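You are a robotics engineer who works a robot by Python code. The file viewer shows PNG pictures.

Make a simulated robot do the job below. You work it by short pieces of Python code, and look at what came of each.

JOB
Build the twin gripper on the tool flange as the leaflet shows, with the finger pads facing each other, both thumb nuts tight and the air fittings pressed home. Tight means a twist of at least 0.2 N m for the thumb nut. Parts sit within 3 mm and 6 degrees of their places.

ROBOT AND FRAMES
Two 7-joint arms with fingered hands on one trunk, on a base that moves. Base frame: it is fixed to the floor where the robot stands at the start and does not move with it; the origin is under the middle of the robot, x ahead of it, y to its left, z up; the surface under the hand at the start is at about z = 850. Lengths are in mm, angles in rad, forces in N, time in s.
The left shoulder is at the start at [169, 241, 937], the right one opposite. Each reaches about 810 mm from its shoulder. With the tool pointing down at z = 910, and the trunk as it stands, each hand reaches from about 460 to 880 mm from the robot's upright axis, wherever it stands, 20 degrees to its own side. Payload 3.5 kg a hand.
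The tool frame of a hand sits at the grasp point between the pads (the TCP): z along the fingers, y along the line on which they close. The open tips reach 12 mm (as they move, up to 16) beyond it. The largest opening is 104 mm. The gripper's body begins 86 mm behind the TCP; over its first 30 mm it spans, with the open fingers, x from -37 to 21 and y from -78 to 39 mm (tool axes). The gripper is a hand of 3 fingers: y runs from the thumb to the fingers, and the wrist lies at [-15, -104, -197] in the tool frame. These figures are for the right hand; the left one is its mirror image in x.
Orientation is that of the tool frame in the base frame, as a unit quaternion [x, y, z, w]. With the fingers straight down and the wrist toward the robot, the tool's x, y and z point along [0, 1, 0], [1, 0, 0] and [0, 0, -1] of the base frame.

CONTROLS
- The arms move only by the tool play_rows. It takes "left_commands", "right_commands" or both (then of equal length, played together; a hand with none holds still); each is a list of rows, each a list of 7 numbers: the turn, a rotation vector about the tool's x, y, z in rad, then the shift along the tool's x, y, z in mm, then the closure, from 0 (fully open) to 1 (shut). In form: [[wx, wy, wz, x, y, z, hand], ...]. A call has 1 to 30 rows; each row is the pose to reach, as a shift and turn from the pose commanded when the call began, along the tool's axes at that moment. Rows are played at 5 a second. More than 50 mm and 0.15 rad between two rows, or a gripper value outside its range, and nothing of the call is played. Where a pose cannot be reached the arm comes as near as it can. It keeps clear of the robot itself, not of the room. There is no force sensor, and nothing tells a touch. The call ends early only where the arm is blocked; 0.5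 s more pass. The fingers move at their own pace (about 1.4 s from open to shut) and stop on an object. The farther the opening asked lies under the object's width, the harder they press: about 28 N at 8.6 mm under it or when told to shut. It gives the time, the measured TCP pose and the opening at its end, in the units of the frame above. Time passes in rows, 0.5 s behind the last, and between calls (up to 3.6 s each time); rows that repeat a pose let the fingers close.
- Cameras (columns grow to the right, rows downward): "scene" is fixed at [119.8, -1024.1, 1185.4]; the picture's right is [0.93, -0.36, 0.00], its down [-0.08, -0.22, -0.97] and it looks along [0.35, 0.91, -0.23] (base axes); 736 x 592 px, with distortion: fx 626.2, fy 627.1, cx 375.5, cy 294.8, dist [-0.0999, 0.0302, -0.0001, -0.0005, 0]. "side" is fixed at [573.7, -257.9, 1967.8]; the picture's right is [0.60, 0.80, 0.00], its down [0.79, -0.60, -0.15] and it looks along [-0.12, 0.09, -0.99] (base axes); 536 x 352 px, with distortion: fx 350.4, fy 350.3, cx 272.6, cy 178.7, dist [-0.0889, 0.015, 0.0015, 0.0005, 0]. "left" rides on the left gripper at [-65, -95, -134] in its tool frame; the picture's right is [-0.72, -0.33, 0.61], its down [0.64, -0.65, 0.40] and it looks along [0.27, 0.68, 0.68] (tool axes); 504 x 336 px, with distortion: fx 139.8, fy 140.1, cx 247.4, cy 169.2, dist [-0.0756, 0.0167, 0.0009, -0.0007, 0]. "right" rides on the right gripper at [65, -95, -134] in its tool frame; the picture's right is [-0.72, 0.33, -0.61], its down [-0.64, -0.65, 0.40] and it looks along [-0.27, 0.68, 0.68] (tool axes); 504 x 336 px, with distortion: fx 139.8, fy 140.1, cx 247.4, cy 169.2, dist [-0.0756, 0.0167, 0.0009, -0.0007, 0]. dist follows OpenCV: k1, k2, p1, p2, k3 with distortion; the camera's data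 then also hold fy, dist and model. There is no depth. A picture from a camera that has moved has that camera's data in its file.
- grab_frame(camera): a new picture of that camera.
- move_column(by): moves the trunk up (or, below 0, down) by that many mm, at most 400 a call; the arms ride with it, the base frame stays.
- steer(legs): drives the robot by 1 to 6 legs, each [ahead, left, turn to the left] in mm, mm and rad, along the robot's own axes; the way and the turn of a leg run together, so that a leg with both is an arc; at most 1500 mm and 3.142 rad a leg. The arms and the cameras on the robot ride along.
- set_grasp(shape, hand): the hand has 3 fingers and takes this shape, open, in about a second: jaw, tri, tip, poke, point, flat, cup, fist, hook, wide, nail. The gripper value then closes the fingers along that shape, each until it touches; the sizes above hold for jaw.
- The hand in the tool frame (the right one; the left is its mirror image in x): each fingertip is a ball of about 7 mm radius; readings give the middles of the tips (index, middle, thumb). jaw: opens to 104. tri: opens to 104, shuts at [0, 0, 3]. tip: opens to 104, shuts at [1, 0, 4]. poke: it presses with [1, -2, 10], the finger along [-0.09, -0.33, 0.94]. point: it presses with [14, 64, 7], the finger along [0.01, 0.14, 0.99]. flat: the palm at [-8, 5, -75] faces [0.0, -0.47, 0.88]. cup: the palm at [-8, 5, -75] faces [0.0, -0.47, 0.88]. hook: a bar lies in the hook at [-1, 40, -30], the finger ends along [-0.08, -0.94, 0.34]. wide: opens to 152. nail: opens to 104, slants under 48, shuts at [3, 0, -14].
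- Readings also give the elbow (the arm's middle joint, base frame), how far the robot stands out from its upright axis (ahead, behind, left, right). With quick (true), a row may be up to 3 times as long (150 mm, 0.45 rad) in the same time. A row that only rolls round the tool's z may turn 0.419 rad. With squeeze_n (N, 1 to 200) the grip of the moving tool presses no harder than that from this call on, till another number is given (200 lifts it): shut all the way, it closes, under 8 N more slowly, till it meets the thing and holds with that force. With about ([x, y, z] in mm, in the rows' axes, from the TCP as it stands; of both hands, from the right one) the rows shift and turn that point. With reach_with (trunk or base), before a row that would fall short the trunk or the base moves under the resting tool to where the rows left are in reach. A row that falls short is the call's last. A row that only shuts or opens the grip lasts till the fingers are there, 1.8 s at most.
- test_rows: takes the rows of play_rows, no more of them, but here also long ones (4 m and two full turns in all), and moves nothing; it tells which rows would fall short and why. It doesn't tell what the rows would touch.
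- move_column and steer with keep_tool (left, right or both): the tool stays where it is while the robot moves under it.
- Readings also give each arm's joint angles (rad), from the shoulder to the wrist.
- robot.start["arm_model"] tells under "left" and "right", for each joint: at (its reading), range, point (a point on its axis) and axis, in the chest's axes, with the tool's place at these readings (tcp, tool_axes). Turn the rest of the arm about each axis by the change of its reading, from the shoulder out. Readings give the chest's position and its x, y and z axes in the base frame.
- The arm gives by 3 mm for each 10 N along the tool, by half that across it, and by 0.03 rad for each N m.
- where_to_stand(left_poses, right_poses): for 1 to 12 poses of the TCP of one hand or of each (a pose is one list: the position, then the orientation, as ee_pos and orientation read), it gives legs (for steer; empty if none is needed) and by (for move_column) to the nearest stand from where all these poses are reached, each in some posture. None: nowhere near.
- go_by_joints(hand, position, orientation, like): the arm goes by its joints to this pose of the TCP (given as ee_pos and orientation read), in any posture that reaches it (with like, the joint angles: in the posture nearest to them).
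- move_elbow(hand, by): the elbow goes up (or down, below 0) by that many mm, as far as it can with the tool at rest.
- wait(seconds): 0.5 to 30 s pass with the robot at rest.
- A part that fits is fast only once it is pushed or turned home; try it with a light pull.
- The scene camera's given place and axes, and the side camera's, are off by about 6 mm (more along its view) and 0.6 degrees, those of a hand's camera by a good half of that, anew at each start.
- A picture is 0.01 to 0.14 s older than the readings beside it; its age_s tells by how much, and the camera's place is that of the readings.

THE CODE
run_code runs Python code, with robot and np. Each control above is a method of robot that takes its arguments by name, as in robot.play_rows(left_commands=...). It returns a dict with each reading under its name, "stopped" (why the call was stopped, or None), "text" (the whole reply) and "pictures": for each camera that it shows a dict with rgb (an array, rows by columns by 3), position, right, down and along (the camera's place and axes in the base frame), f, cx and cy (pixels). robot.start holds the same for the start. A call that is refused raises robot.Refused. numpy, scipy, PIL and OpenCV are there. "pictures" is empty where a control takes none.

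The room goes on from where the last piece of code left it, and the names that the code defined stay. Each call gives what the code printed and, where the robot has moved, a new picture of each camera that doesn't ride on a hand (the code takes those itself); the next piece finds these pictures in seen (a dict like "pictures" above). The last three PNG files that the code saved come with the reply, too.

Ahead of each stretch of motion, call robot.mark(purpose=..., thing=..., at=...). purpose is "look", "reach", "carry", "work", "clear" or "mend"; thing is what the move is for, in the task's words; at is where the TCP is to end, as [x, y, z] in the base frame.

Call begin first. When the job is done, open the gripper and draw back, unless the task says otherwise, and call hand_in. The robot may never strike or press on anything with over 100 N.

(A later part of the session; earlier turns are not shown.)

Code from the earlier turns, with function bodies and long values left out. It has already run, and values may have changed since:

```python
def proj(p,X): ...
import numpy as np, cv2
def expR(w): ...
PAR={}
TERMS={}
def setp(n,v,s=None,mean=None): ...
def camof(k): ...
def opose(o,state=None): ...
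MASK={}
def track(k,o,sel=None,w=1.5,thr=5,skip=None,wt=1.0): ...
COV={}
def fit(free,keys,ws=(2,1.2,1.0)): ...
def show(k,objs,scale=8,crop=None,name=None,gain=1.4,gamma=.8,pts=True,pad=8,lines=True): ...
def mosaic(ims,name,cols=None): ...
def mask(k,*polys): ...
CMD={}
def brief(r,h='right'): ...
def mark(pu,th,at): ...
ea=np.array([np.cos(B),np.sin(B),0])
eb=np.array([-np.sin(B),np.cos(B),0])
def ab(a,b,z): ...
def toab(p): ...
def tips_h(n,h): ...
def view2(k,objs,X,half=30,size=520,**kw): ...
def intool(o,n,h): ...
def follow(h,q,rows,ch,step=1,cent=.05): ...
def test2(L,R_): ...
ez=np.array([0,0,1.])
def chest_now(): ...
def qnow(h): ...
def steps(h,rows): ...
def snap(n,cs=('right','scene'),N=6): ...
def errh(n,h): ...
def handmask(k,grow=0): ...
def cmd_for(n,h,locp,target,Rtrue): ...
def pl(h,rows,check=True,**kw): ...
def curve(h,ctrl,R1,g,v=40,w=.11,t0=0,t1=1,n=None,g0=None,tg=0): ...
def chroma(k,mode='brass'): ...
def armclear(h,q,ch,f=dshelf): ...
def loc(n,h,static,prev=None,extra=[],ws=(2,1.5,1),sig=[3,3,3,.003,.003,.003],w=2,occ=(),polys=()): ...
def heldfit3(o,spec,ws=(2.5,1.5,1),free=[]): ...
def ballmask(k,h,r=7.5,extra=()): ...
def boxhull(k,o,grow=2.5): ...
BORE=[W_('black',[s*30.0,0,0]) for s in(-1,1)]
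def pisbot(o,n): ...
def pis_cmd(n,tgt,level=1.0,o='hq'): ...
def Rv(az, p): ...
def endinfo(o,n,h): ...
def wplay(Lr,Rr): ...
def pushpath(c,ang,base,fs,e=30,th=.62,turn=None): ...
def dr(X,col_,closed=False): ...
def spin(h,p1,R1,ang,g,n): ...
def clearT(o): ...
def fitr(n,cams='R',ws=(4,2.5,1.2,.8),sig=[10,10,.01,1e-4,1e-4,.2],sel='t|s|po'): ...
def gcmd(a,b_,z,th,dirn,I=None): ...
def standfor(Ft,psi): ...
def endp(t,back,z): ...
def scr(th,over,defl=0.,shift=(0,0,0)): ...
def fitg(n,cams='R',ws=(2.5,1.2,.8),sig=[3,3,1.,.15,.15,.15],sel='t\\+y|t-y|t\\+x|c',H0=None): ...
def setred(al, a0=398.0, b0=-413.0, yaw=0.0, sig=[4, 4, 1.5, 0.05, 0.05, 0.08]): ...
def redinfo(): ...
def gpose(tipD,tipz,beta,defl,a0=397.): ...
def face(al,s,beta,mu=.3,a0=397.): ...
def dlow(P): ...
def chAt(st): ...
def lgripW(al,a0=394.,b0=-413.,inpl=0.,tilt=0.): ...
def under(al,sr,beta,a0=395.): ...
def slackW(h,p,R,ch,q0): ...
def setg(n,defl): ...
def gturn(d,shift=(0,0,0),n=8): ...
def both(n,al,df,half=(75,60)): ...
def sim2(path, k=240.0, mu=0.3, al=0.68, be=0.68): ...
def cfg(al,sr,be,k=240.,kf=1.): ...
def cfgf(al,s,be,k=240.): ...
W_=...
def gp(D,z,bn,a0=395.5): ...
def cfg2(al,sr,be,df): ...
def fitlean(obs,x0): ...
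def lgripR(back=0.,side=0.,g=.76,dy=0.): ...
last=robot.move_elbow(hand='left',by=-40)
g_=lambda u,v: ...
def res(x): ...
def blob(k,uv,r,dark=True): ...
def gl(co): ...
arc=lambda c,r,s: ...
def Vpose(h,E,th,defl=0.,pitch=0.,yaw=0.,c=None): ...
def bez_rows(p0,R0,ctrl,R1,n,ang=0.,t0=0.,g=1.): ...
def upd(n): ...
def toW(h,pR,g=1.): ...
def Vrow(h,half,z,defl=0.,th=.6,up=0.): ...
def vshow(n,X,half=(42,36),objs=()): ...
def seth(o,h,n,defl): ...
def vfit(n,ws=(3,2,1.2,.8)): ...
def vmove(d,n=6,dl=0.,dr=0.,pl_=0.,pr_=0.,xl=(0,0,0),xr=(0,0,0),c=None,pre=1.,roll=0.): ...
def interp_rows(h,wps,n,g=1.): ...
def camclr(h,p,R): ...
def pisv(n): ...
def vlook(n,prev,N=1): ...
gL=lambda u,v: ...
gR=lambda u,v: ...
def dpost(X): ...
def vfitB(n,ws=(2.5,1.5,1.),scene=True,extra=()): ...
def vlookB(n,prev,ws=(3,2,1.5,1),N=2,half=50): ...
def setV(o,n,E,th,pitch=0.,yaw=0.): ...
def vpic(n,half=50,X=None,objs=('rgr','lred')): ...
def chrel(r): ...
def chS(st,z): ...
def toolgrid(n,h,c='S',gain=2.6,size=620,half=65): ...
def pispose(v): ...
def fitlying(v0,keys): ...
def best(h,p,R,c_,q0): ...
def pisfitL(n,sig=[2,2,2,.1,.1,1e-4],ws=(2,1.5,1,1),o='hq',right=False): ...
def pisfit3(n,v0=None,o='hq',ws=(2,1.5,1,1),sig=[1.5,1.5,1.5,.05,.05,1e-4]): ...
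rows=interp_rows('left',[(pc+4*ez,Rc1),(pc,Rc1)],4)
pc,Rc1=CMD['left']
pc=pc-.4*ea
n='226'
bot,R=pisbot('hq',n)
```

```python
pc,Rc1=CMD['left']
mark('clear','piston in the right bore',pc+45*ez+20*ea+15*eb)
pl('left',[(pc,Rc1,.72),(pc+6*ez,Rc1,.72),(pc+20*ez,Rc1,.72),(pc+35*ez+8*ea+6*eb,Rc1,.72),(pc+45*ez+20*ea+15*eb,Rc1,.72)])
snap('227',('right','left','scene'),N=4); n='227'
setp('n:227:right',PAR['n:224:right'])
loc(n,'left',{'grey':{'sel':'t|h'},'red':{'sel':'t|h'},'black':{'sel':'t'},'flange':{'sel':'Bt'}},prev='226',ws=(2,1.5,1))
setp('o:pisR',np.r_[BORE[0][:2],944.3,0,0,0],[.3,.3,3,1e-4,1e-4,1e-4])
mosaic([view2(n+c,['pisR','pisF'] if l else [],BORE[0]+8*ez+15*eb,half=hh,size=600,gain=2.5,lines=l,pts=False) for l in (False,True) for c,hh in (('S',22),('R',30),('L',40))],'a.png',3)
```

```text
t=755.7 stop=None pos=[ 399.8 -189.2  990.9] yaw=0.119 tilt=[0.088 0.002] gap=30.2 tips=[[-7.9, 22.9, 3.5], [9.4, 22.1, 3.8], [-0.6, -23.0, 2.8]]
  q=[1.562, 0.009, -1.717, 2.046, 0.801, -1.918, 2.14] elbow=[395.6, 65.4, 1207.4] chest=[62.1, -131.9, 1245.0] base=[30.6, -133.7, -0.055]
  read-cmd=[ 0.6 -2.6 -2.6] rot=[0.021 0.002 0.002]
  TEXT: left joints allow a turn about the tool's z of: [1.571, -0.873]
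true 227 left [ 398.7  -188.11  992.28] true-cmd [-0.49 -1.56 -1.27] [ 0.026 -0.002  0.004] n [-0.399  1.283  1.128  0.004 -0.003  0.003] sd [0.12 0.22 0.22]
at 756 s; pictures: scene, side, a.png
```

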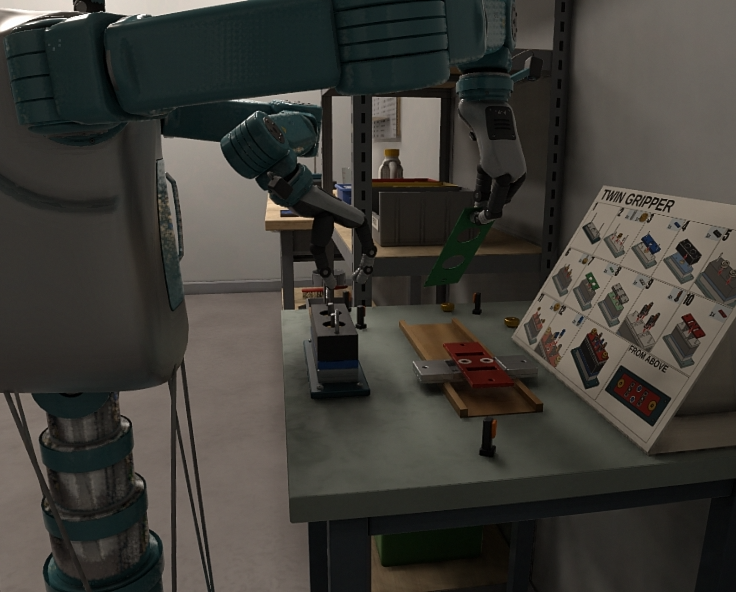

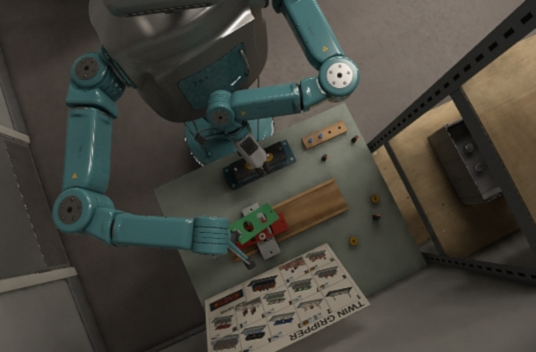

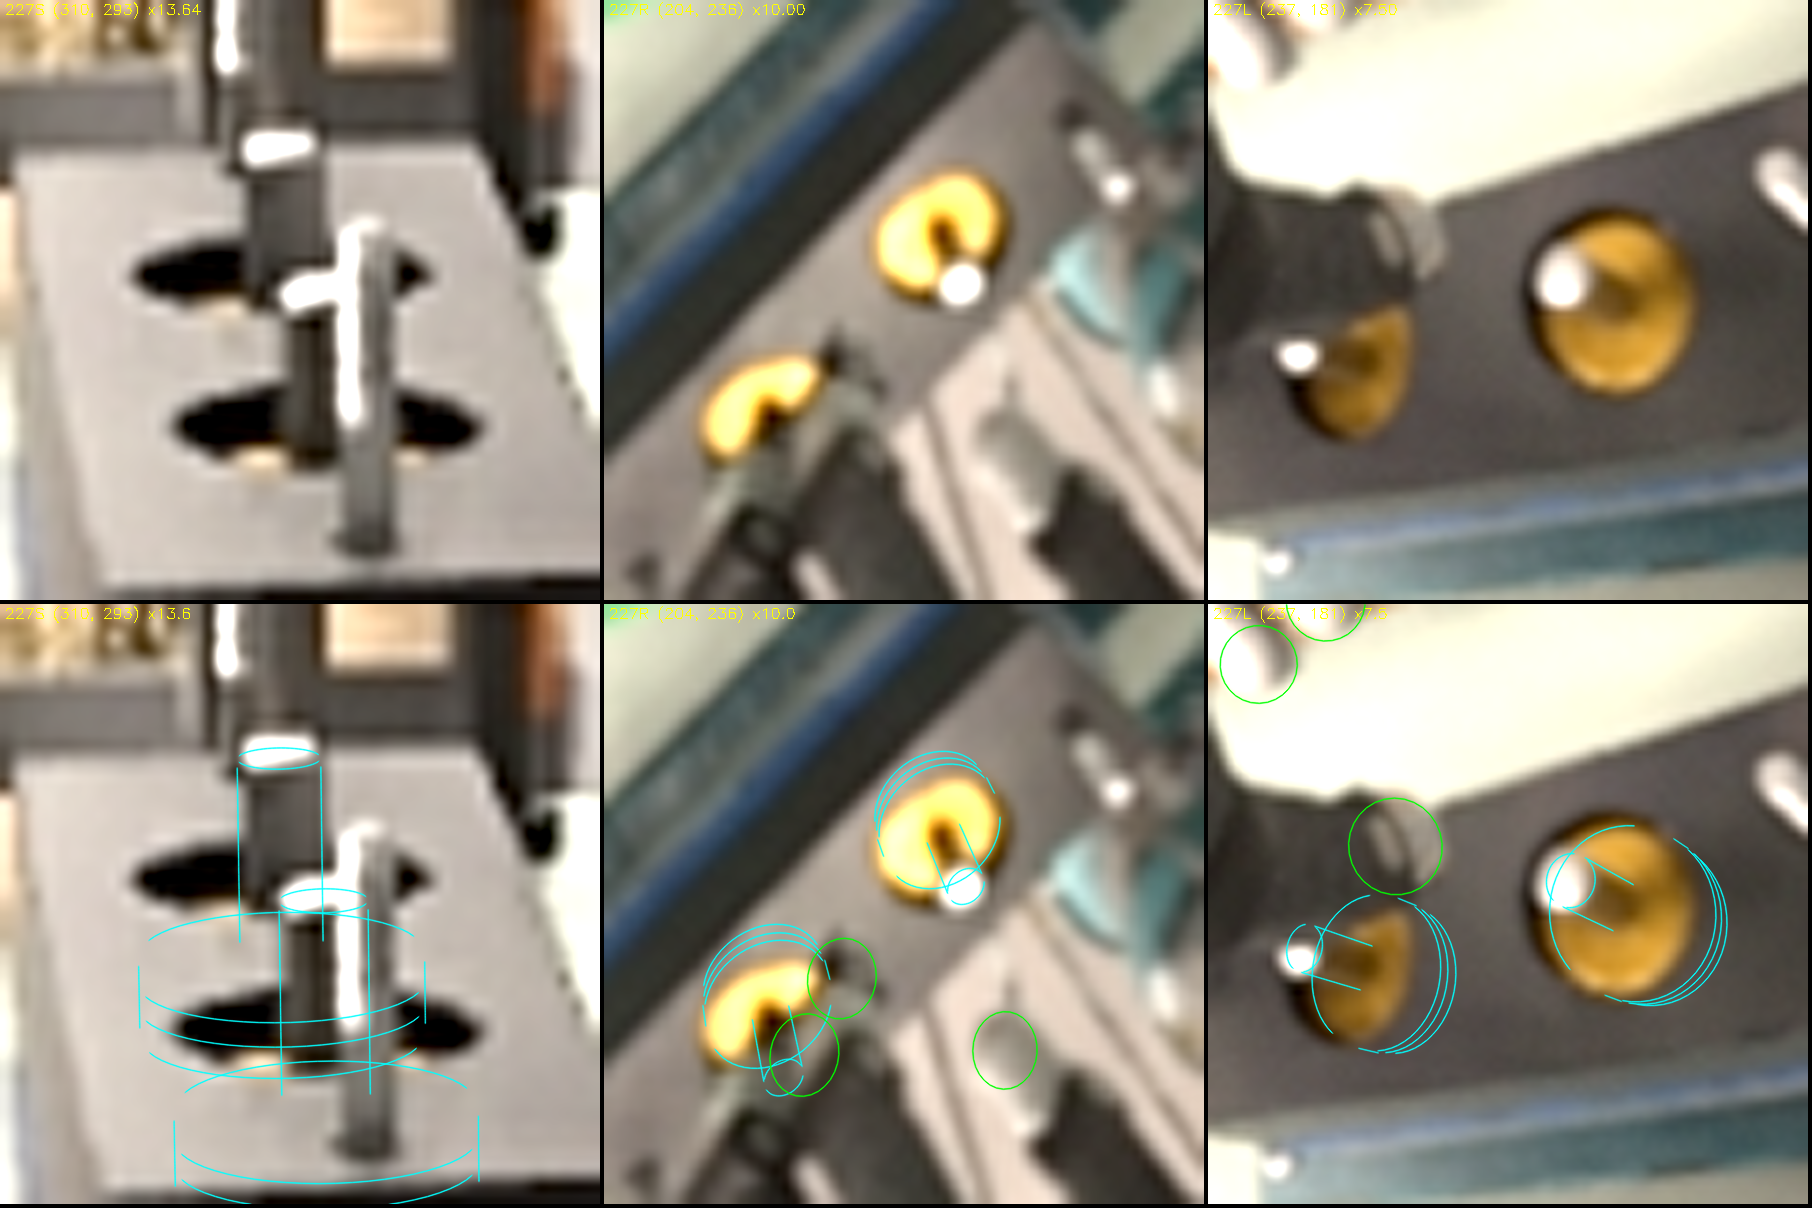

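```python
n='227'
setp('o:rgr',PAR['o:rgr'],[3,3,.7,.1,.1,.1]); heldfit3('rgr',{'227R':'t|c','227S':'t|c'},ws=(2.5,1.5,1)); endinfo('rgr',n,'right')
plg,Rlg=intool('rgr',n,'right')
GC=ab(452,-85,1010)
Rp=np.stack([eb,-ea,ez],1); RRh=Rp@Rlg.T; pRh=GC-RRh@plg
print('right tcp',toab(pRh).round(),'pitch',np.arcsin(-RRh[2,2]).round(2), 'plate normal in tool',Rlg[:,2].round(2))
AZ=-2.4; RLh=Rv(AZ,.15); dL=ea*np.cos(AZ)+eb*np.sin(AZ); pLg=GC+13*ea
pLpre=pLg-RLh[:,2]*62
Lr=curve('left',[ab(470,-60,1030),ab(545,0,1040),pLpre],RLh,.72,v=22,w=.1,t0=0,t1=.9)
n_=len(Lr)
Rr=curve('right',[ab(560,-330,1090),ab(455,-380,1020),toab(pRh)[0]*ea-300*eb+pRh[2]*ez,pRh],RRh,1.,n=n_,t0=.05,t1=.85)
print(n_,steps('left',Lr),steps('right',Rr))
c_=chest_now(); FL=follow('left',qnow('left'),Lr,c_); FR=follow('right',qnow('right'),Rr,c_)
gp_=np.array([[x,y,0] for x in np.linspace(-85,85,9) for y in (-28,28)])
hp_=np.array([[0,22,4],[0,-22,2],[0,38,-28],[0,-45,-35],[0,30,-62],[0,-40,-100],[0,-104,-197],[-65,-95,-134]],float)
for (p,R,g),(p2,R2,g2),f,f2 in zip(Lr,Rr,FL,FR):
    G=p2+(plg+gp_@Rlg.T)@R2.T; Hh=p+hp_@R.T; H2_=p2+(hp_*[-1,.5,1])@R2.T
    print(toab(p).round(),round(f[2],2),round(armclear('left',f[0],c_)),'|',toab(p2).round(),round(f2[2],2),toab(f2[3]).round(),'gz',G[:,2].min().round(),'d',np.linalg.norm(G[:,None]-Hh[None],axis=2).min().round(),np.linalg.norm(H2_[:,None]-Hh[None],axis=2).min().round())
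print(FL[-1][0].round(2),FR[-1][0].round(2),test2(Lr,Rr))
```

```text
rgr [  1.175 -17.255 -70.576   1.399   0.101  -1.479] [0.085 0.088 0.129 0.002 0.004 0.003]
rgr hole [ 1.1 -5.2 -1.4] tip [ -3.8 -31.3 154.4] roll -0.075
right tcp [ 450. -158. 1005.] pitch 0.17 plate normal in tool [-0.07 -0.98 -0.17]
19 (np.float64(7.832140633214182), np.float64(0.09543391051704124)) (np.float64(19.89473726324623), np.float64(0.060082511036685604))
[432. -95. 996.] 0.26 119 | [ 590. -227. 1096.] 0.32 [ 418. -475. 1298.] gz 982.0 d 97.0 191.0
[ 437.  -91. 1000.] 0.37 110 | [ 583. -245. 1094.] 0.38 [ 405. -497. 1302.] gz 983.0 d 96.0 200.0
[ 442.  -86. 1003.] 0.45 103 | [ 574. -262. 1090.] 0.42 [ 391. -522. 1296.] gz 986.0 d 97.0 207.0
[ 448.  -81. 1007.] 0.5 97 | [ 564. -279. 1085.] 0.44 [ 375. -545. 1285.] gz 988.0 d 101.0 202.0
[ 453.  -77. 1010.] 0.54 94 | [ 552. -294. 1078.] 0.47 [ 357. -566. 1273.] gz 989.0 d 106.0 204.0
[ 458.  -72. 1013.] 0.57 92 | [ 539. -306. 1071.] 0.51 [ 338. -584. 1261.] gz 989.0 d 114.0 213.0
[ 464.  -67. 1016.] 0.58 91 | [ 524. -317. 1062.] 0.55 [ 318. -600. 1250.] gz 988.0 d 117.0 228.0
[ 470.  -62. 1018.] 0.58 91 | [ 509. -324. 1052.] 0.52 [ 297. -613. 1241.] gz 987.0 d 121.0 247.0
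[ 476.  -58. 1021.] 0.57 87 | [ 492. -324. 1040.] 0.46 [ 278. -623. 1235.] gz 984.0 d 125.0 253.0
[ 481.  -53. 1023.] 0.55 81 | [ 478. -317. 1030.] 0.41 [ 265. -629. 1231.] gz 982.0 d 119.0 249.0
[ 487.  -48. 1025.] 0.52 74 | [ 467. -303. 1021.] 0.37 [ 261. -630. 1227.] gz 982.0 d 107.0 241.0
[ 493.  -44. 1027.] 0.47 68 | [ 460. -285. 1015.] 0.34 [ 262. -630. 1222.] gz 985.0 d 94.0 230.0
[ 500.  -39. 1028.] 0.42 64 | [ 456. -266. 1011.] 0.32 [ 266. -627. 1215.] gz 990.0 d 79.0 219.0
[ 506.  -35. 1029.] 0.35 63 | [ 453. -247. 1008.] 0.31 [ 271. -624. 1207.] gz 997.0 d 65.0 208.0
[ 512.  -30. 1030.] 0.28 65 | [ 452. -227. 1007.] 0.3 [ 278. -619. 1198.] gz 1005.0 d 54.0 197.0
[ 519.  -29. 1028.] 0.18 77 | [ 451. -207. 1006.] 0.3 [ 286. -613. 1188.] gz 1011.0 d 45.0 184.0
[ 517.  -35. 1024.] 0.14 87 | [ 451. -187. 1005.] 0.29 [ 300. -604. 1178.] gz 1010.0 d 37.0 160.0
[ 512.  -41. 1021.] 0.16 85 | [ 450. -167. 1005.] 0.29 [ 312. -592. 1167.] gz 1010.0 d 35.0 135.0
[ 510.  -44. 1019.] 0.18 84 | [ 450. -158. 1005.] 0.29 [ 318. -586. 1160.] gz 1010.0 d 33.0 123.0
[ 1.44  0.06 -1.36  0.6   1.98 -1.83  1.18] [ 1.04  1.12 -1.23  2.22  1.58 -0.85  2.71] True
at 756 s; pictures: scene, side
```

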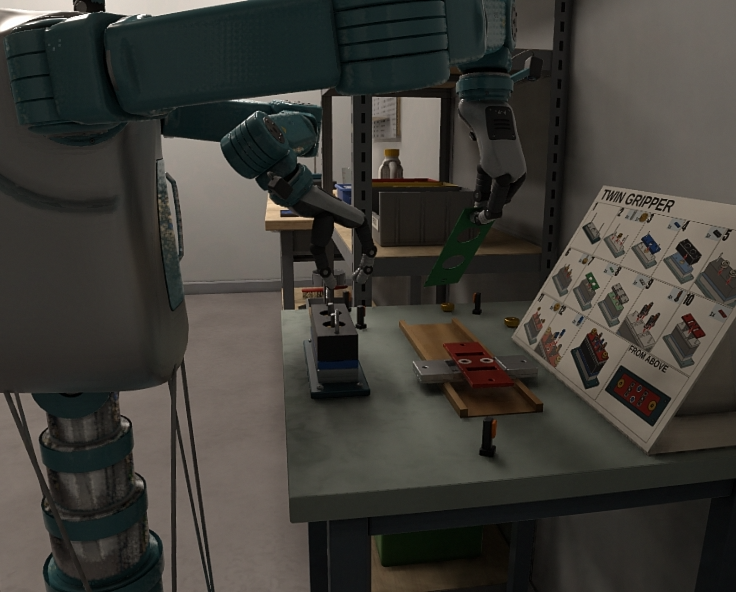

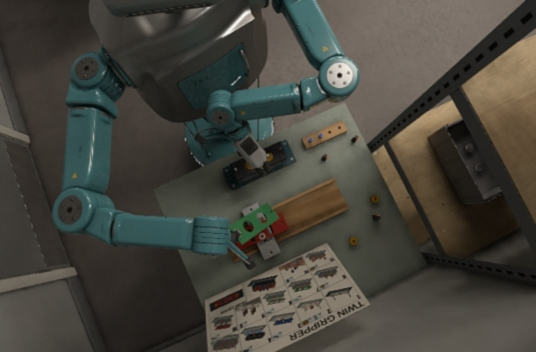

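```python
Rr=curve('right',[ab(560,-290,1090),ab(455,-320,1020),toab(pRh)[0]*ea-270*eb+pRh[2]*ez,pRh],RRh,1.,n=n_,t0=.05,t1=.85)
dmin=min(np.linalg.norm((p2+(plg+gp_@Rlg.T)@R2.T)[:,None]-(p+hp_@R.T)[None],axis=2).min() for (p,R,g),(p2,R2,g2) in zip(Lr,Rr)); print(dmin)
mark('carry','green gasket: hand it over to a grip beside its holes',pRh)
wplay(Lr,Rr); brief(last,'left'); brief(last)
snap('228',('right','left','scene'),N=3); n='228'
mosaic([show(n+c,['rgr','black','flange','grey','red'],1.9,crop=(0,0,504,336),pts=False) for c in 'LR'],'a.png')
```

```text
32.50331263802185
t 759.9 L [[-7.9, 22.9, 3.5], [9.4, 22.1, 3.8], [-0.6, -23.0, 2.8]] R [[8.0, 0.0, 3.3], [-8.8, 0.6, 3.1], [0.0, -5.3, 0.7]] [[0.1, -3.0, -1.5], [-2.0, -0.8, -1.7]]
t=759.9 stop=None pos=[ 489.3 -154.2 1017.8] yaw=0.654 tilt=[-0.854 -0.494] gap=30.2 tips=[[-7.9, 22.9, 3.5], [9.4, 22.1, 3.8], [-0.6, -23.0, 2.8]]
  q=[1.415, 0.026, -1.215, 0.579, 1.833, -1.885, 1.204] elbow=[388.2, 75.6, 1169.7] chest=[64.0, -132.7, 1242.0] base=[30.6, -133.7, -0.055]
  read-cmd=[ 0.1 -3.  -1.5] rot=[ 0.025 -0.002  0.001]
  TEXT: left joints allow a turn about the tool's z of: [1.92, 0.0] | right joints allow a turn about the tool's z of: [1.571, -6.283]
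t=759.9 stop=None pos=[ 404.7 -250.5 1003. ] yaw=-2.260 tilt=[0.24  0.958] gap=0.0 tips=[[8.0, 0.0, 3.3], [-8.8, 0.6, 3.1], [0.0, -5.3, 0.7]]
  q=[1.246, 1.154, -1.477, 2.241, 1.604, -0.744, 2.733] elbow=[190.5, -643.8, 1184.3] chest=[64.0, -132.7, 1242.0] base=[30.6, -133.7, -0.055]
  read-cmd=[-2.  -0.8 -1.7] rot=[ 0.008  0.002 -0.013]
  TEXT: left joints allow a turn about the tool's z of: [1.92, 0.0] | right joints allow a turn about the tool's z of: [1.571, -6.283]
at 760 s; pictures: scene, side, a.png
```

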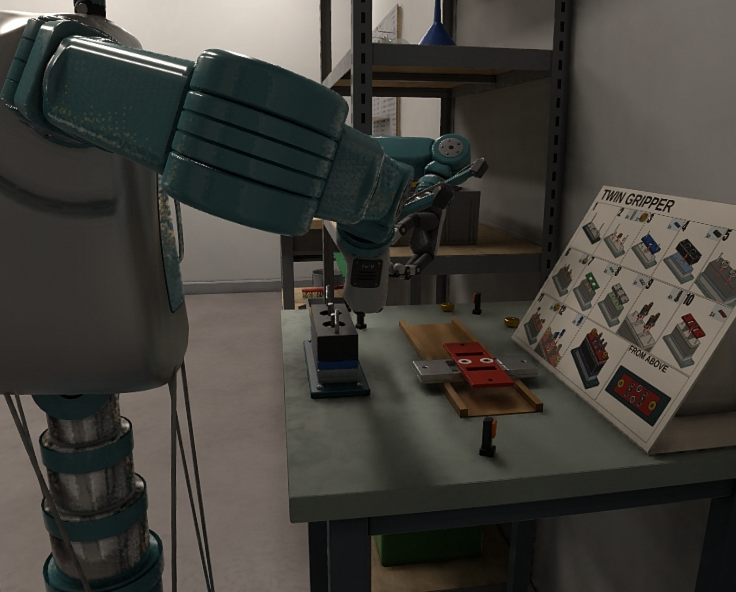

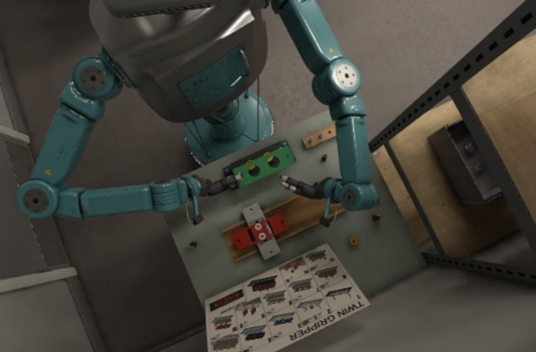

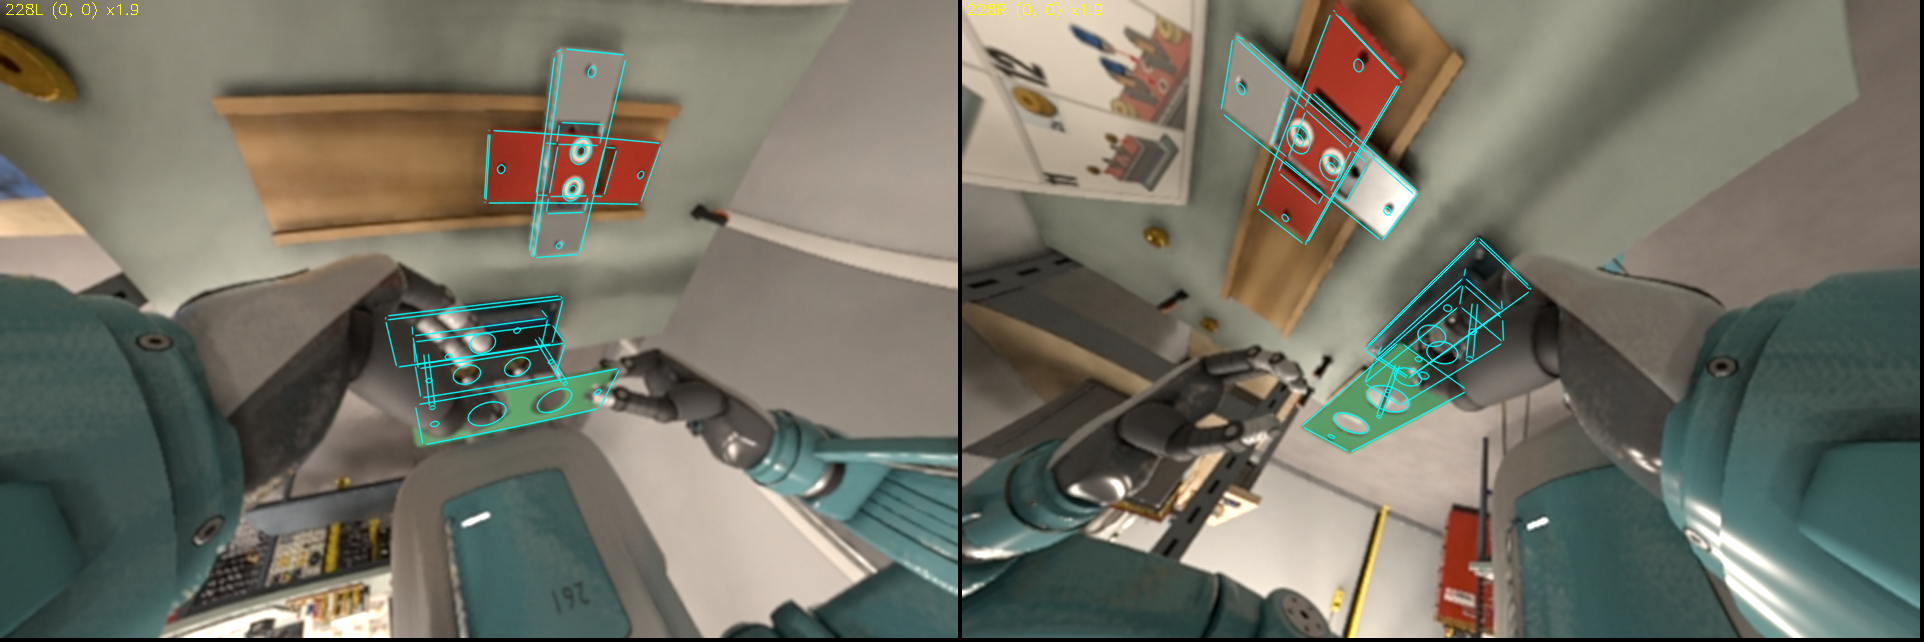

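```python
n='228'
loc(n,'left',{'grey':{'sel':'t|h'},'red':{'sel':'t|h|po'},'flange':{'sel':'Bt'}},prev='227',ws=(3,2,1.5,1),w=3,occ=['rgr'])
loc(n,'right',{'grey':{'sel':'t|h'},'red':{'sel':'t|h|po'},'flange':{'sel':'Bt'}},prev='227',ws=(3,2,1.5,1),w=3,occ=['rgr'])
setp('o:rgr',PAR['o:rgr'],[3,3,.7,.1,.1,.1]); heldfit3('rgr',{'228R':'t|c','228L':'t|c'},ws=(2.5,1.5,1)); endinfo('rgr',n,'right')
pg,Rg=opose('rgr',n); print(toab(pg).round(1),'normal',(Rg[:,2]@np.array([ea,eb,ez]).T).round(3),'axis',(Rg[:,0]@np.array([ea,eb,ez]).T).round(3))
mosaic([view2(n+c,['rgr','black'],pg,half=70,size=900,gain=2) for c in 'LR'],'a.png')
```

```text
true 228 left [ 489.09 -152.17 1018.82] true-cmd [-0.16 -1.01 -0.45] [ 0.026  0.    -0.004] n [-0.468  1.774  1.979  0.001  0.001 -0.003] sd [0.37 0.29 0.46]
true 228 right [ 403.81 -253.77 1007.86] true-cmd [-2.89 -4.06  3.12] [ 0.019  0.009 -0.005] n [-0.876 -3.82   5.353  0.012  0.006  0.007] sd [0.26 0.34 0.37]
rgr [  1.43  -17.617 -70.649   1.385   0.088  -1.497] [0.109 0.139 0.299 0.002 0.006 0.004]
rgr hole [ 0.2 -4.4 -1.1] tip [ -3.3 -33.  154.2] roll -0.065
[ 450.3  -89.6 1014.7] normal [ 0.022 -0.032  0.999] axis [0.015 0.999 0.032]
at 760 s; pictures: a.png
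```

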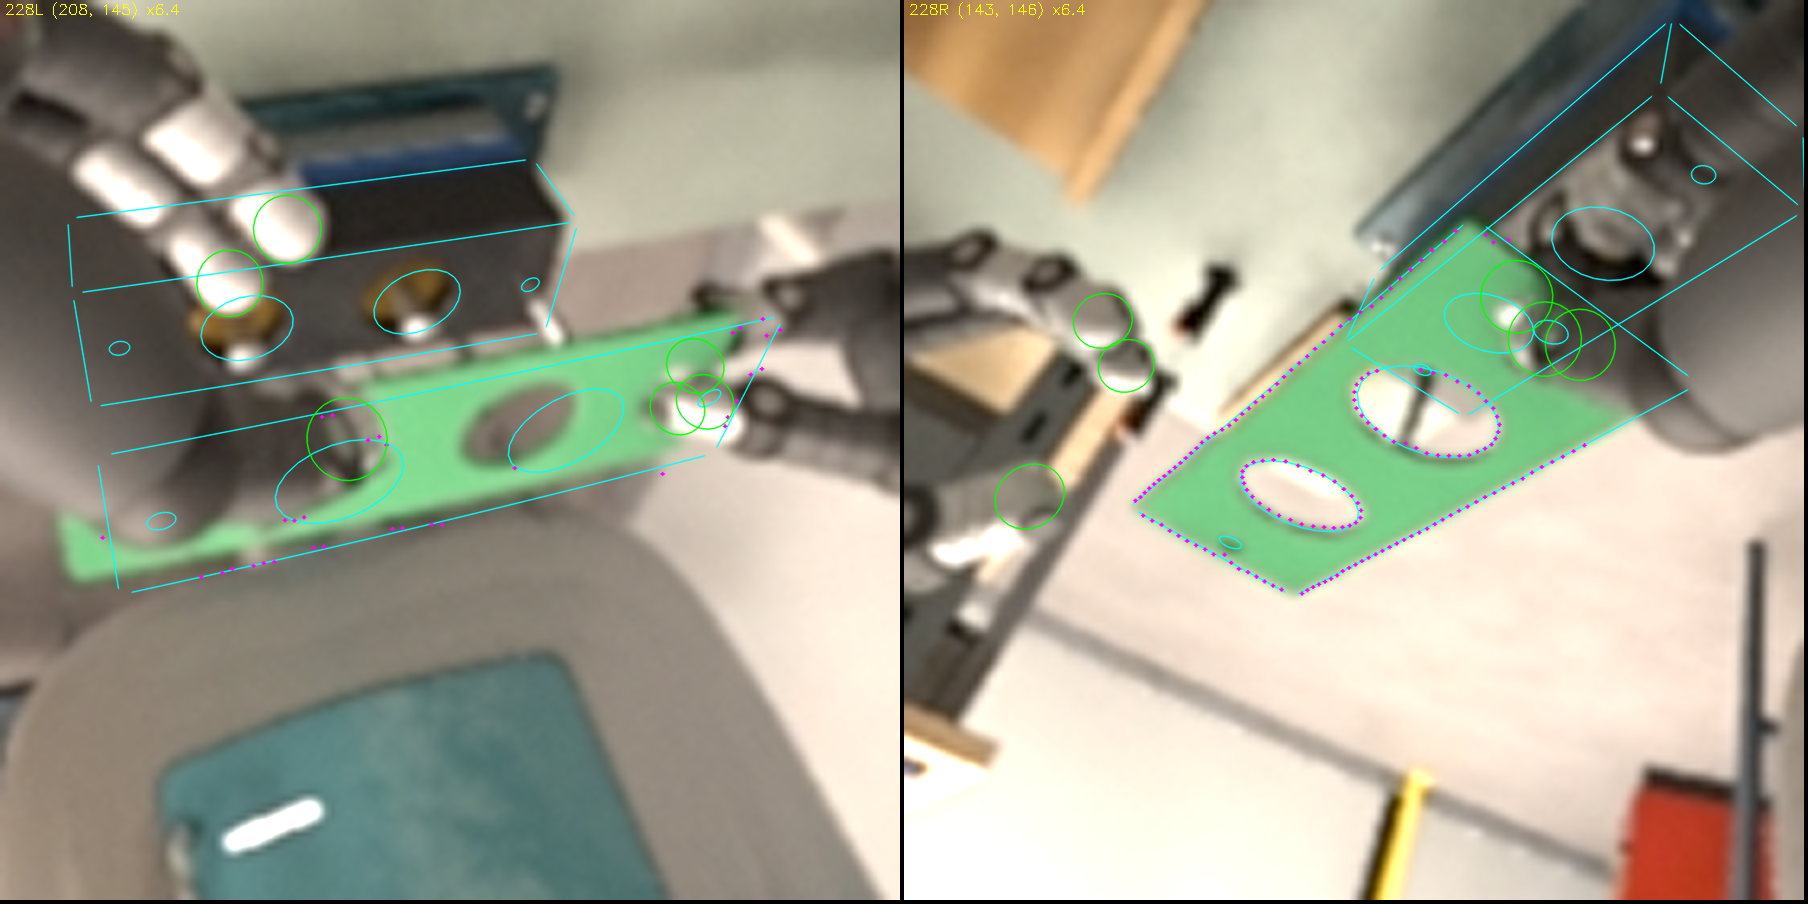

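```python
n='228'
print({k:PAR[k].round(4) for k in PAR if k.startswith('c')})
setp('n:228:left',PAR['n:227:left'],[3,3,3,.004,.004,.004]); setp('n:228:right',PAR['n:227:right'],[3,3,3,.004,.004,.004])
mosaic([show(n+c,['rgr','black','flange','grey','red'],3.2,crop=(100,0,380,260),pts=False) for c in 'LR'],'a.png')
```

```text
{'cam:scene': array([ 2.721, -0.315, -0.643, -0.004,  0.003, -0.004]), 'cam:side': array([ 8.638,  3.486, -6.696, -0.005, -0.008,  0.002]), 'cam:left': array([-2.61 ,  0.912,  3.017, -0.001,  0.002,  0.002]), 'cam:right': array([ 0.562,  2.681, -1.602,  0.002, -0.002, -0.005])}
at 760 s; pictures: a.png
```

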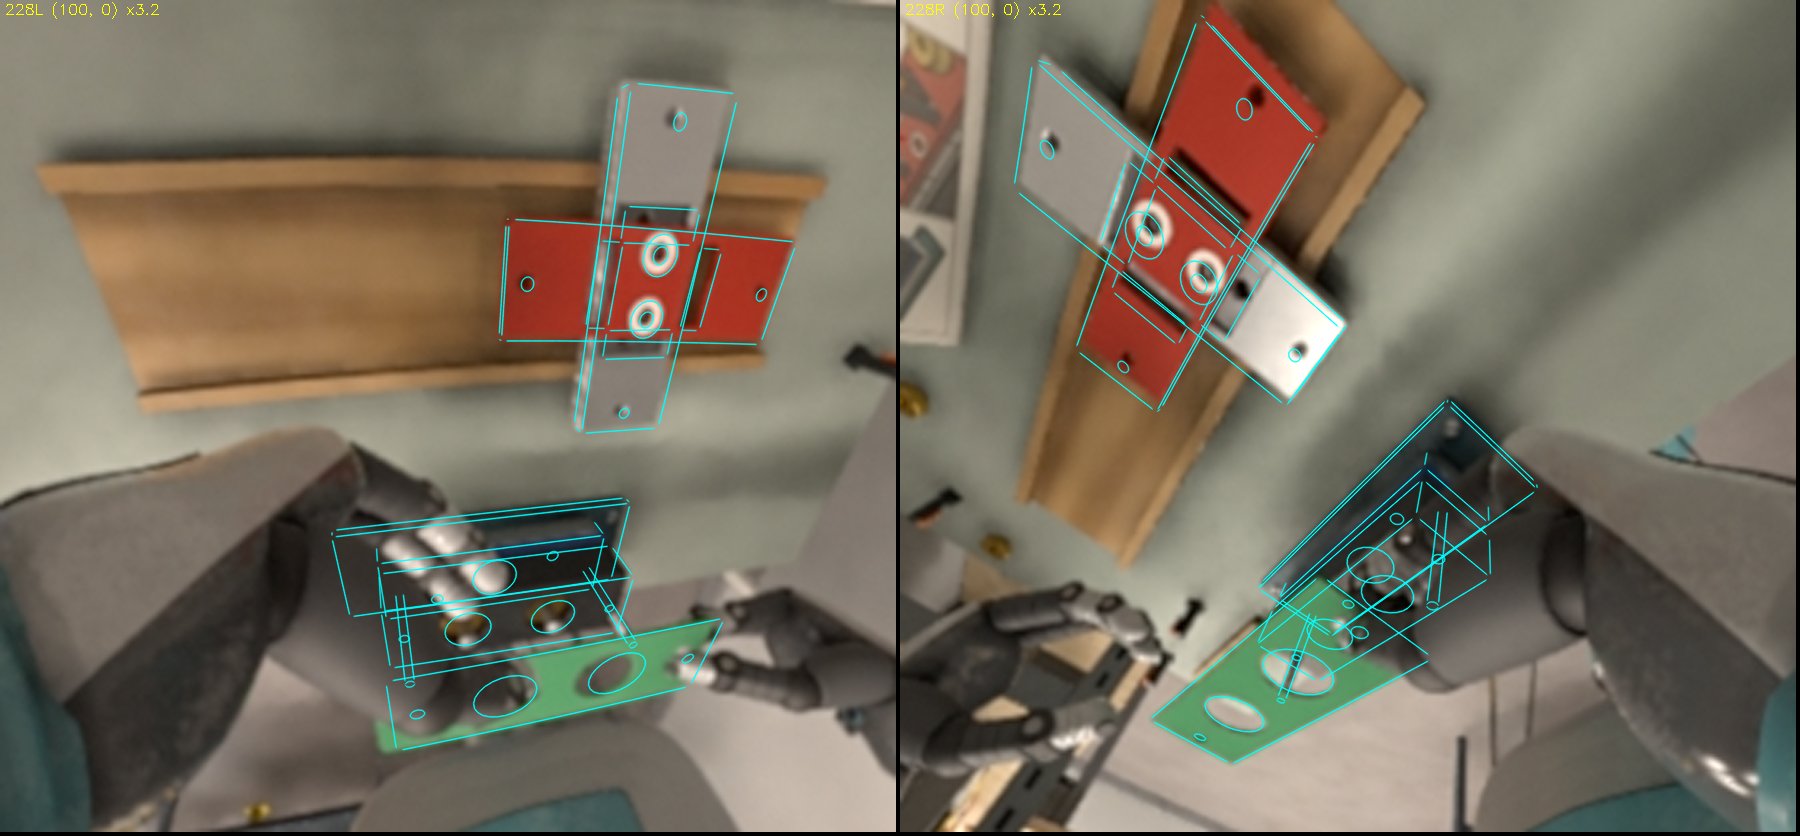

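```python
keys=[]
def addt(k,o,sel,w,occ=(),thr=5,hm=True):
    if k[-1] in 'LR' and hm: handmask(k)
    else: MASK.pop(k,None)
    for oo in occ: mask(k,boxhull(k,oo))
    track(k,o,sel=sel,w=w,thr=thr); keys.append((k,o))
setp('o:red',PAR['o:red']+np.r_[-3*eb,0,0,0],[4,4,1e-4,1e-4,1e-4,.05]); setp('o:grey',PAR['o:grey'],[3,3,1e-4,1e-4,1e-4,.03])
for s in ('223:left','224:left','227:left','224:right'): setp('n:'+s,PAR['n:'+s],[3,3,3,.004,.004,.004])
setp('o:rgr',PAR['o:rgr'],[1,1,.7,.03,.03,.03])
for k in ('223L','224L','227L','228L','224R','228R','227S'):
    addt(k,'red','t|h|po' if k[-1]!='S' else 't|po|sA|sB',3); addt(k,'grey','t\\+x|t-x|h|t\\+y|t-y',3)
    if k[-1]!='S': addt(k,'flange','Bt',3); addt(k,'black','c|t\\+x|t-y|t\\+y' ,3)
addt('228R','rgr','t|c',2); addt('228L','rgr','t|c',6)
fr_=['o:red','o:grey','o:rgr']+['n:'+s for s in ('223:left','224:left','227:left','224:right','228:left','228:right')]
fit(fr_,keys,ws=(5,4,3,2,1.5,1,1))
for f in fr_: print(f,PAR[f].round(3),COV[f][:3].round(2))
print(toab(PAR['o:red'][:3]),toab(PAR['o:grey'][:3]),errh('228','left'),errh('228','right'))
mosaic([show('228'+c,['rgr','black','flange','grey','red'],3.2,crop=(100,0,380,260),pts=False) for c in 'LR'],'a.png')
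mosaic([show('223L',['black','flange','grey','red'],3.4,crop=(200,45,504,336),pts=False),view2('227S',['red','grey'],ab(608,-168,880),half=70,size=900)],'b.png')
```

```text
o:red [ 557.956 -295.34   882.7      0.       0.       1.33 ] [0.07 0.09 0.  ]
o:grey [ 557.593 -292.9    877.389    0.       0.      -0.205] [0.08 0.09 0.  ]
o:rgr [  1.591 -17.351 -71.247   1.383   0.079  -1.502] [0.09 0.11 0.23]
n:223:left [-0.554  2.189  0.625  0.004 -0.001  0.004] [0.04 0.07 0.09]
n:224:left [ 0.556  0.107  0.688  0.009 -0.001  0.007] [0.14 0.28 0.19]
n:227:left [ 0.018  1.741  0.658  0.003 -0.001  0.004] [0.12 0.24 0.2 ]
n:224:right [ 1.089  1.095 -0.857  0.002  0.008  0.005] [0.53 0.46 0.48]
n:228:left [-1.287 -2.28   3.483  0.01   0.006  0.001] [0.31 0.24 0.2 ]
n:228:right [-0.053  2.138  3.349  0.001  0.005  0.011] [0.19 0.23 0.22]
[ 608.  -169.9  882.7] [ 607.1 -167.6  877.4] [-0.975 -5.069  1.056] [-2.067  1.897  1.118]
at 760 s; pictures: a.png, b.png
```

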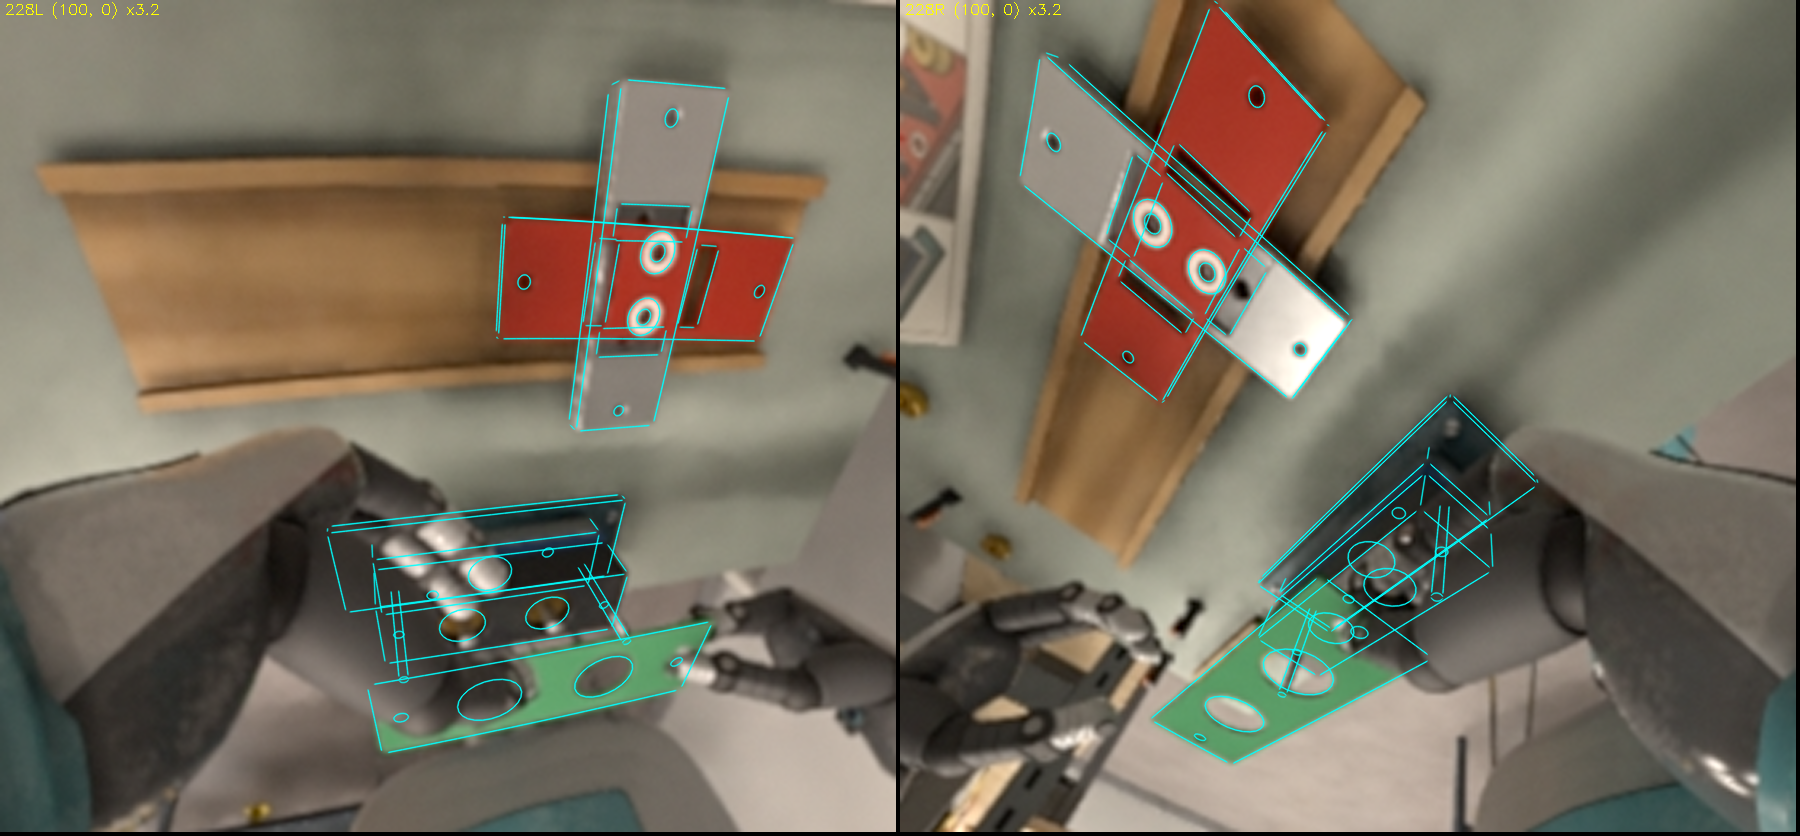

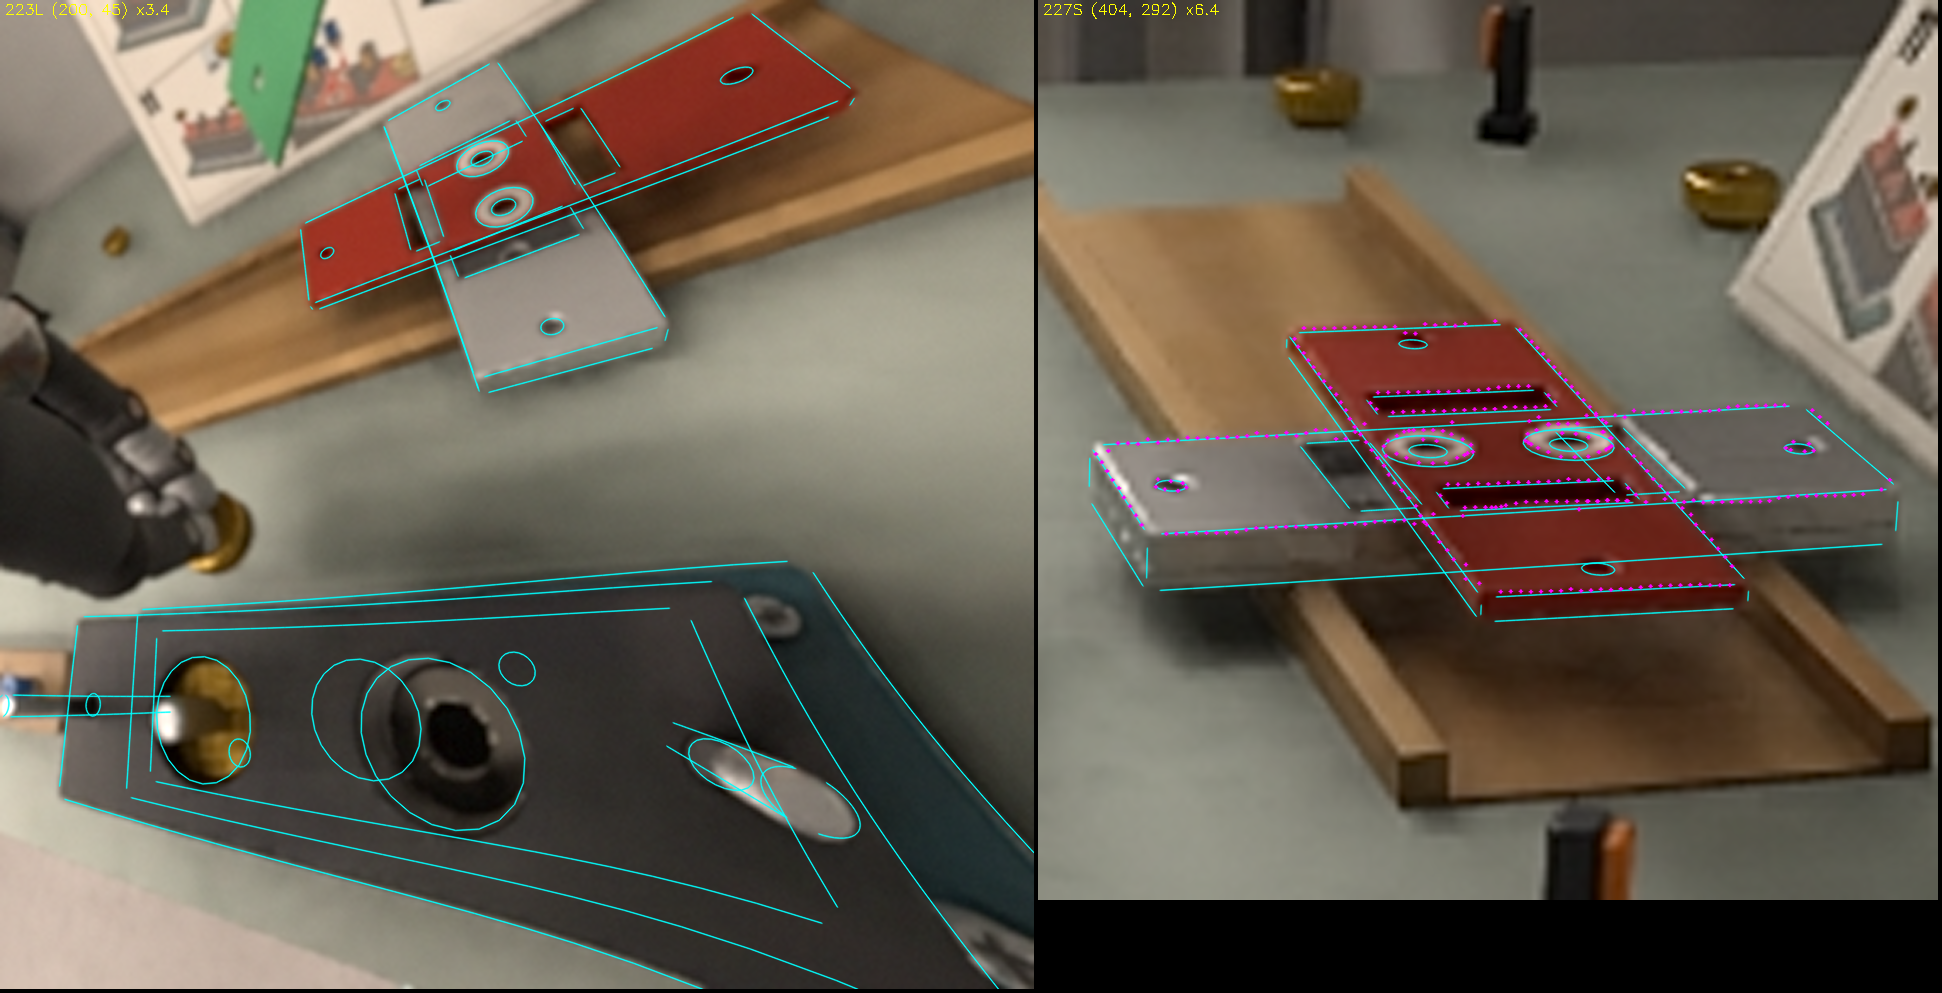

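```python
n='228'; pg,Rg=opose('rgr',n); print(toab(pg).round(1),(Rg[:,2]@np.array([ea,eb,ez]).T).round(3))
tgt=pg-Rg[:,1]*13-Rg[:,2]*1
pc,Rc1=cmd_for(n,'left',[0,-1,3],tgt,expR(np.cross(ez,Rg[:,2]))@RLh)
print(toab(pc).round(1))
rows=interp_rows('left',[(pc,Rc1)],5,g=.72)
mark('reach','green gasket',pc)
pl('left',rows)
snap('229',('right','left'),N=3); n='229'
def joint(n,prev,spec,free,ws=(4,3,2,1.5,1,1),hands=('left','right'),sig=[2,2,2,.004,.004,.004]):
    global keys
    keys=[]
    for h in hands:
        if prev is not None: setp('n:%s:%s'%(n,h),PAR['n:%s:%s'%(prev,h)],sig)
    for c,o,sel,*occ in spec: addt(n+c,o,sel,ws[0],occ=occ)
    fit(['n:%s:%s'%(n,h) for h in hands]+['o:'+o for o in free],keys,ws=ws)
    for h in hands: print(h,'n',PAR['n:%s:%s'%(n,h)].round(3),'true-cmd',errh(n,h).round(1))
STAT=[(c,o,s) for c in 'LR' for o,s in (('red','t|h|po'),('grey','t\\+x|t-x|h|t\\+y|t-y'))]
setp('o:rgr',PAR['o:rgr'],[1,1,.7,.03,.03,.03])
joint(n,'228',STAT+[('L','flange','Bt','rgr'),('R','flange','Bt','rgr'),('L','rgr','t|c'),('R','rgr','t|c')],['rgr'])
pg,Rg=opose('rgr',n); print('left tips in gasket',((tips_h(n,'left')-pg)@Rg).round(1))
mosaic([view2(n+c,['rgr'],pg,half=70,size=900,gain=2,pts=False) for c in 'LR'],'a.png')
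```

```text
[ 449.3  -82.9 1011.6] [ 0.024 -0.024  0.999]
[ 464.4  -75.8 1008.7]
t=761.3 stop=None pos=[ 438.7 -175.1 1006.9] yaw=0.639 tilt=[-0.853 -0.501] gap=30.2 tips=[[-7.9, 22.9, 3.5], [9.4, 22.1, 3.8], [-0.6, -23.0, 2.8]]
  q=[1.3, 0.173, -1.223, 1.037, 1.887, -1.749, 1.471] elbow=[381.4, 115.9, 1141.8] chest=[64.0, -132.6, 1242.1] base=[30.6, -133.7, -0.055]
  read-cmd=[ 1.  -2.2 -1.8] rot=[ 0.019 -0.003  0.005]
  TEXT: left joints allow a turn about the tool's z of: [2.269, -0.524]
left n [-1.57  -1.76   3.87   0.011  0.006  0.003] true-cmd [-1.  -4.1  1.7]
right n [0.2   1.959 4.519 0.001 0.009 0.011] true-cmd [-1.8  1.5  2.3]
left tips in gasket [[ -2.9 -20.4 -24.6]
 [  9.3  -8.1 -24. ]
 [ -1.6 -10.5  20.8]]
at 761 s; pictures: scene, side, a.png
```

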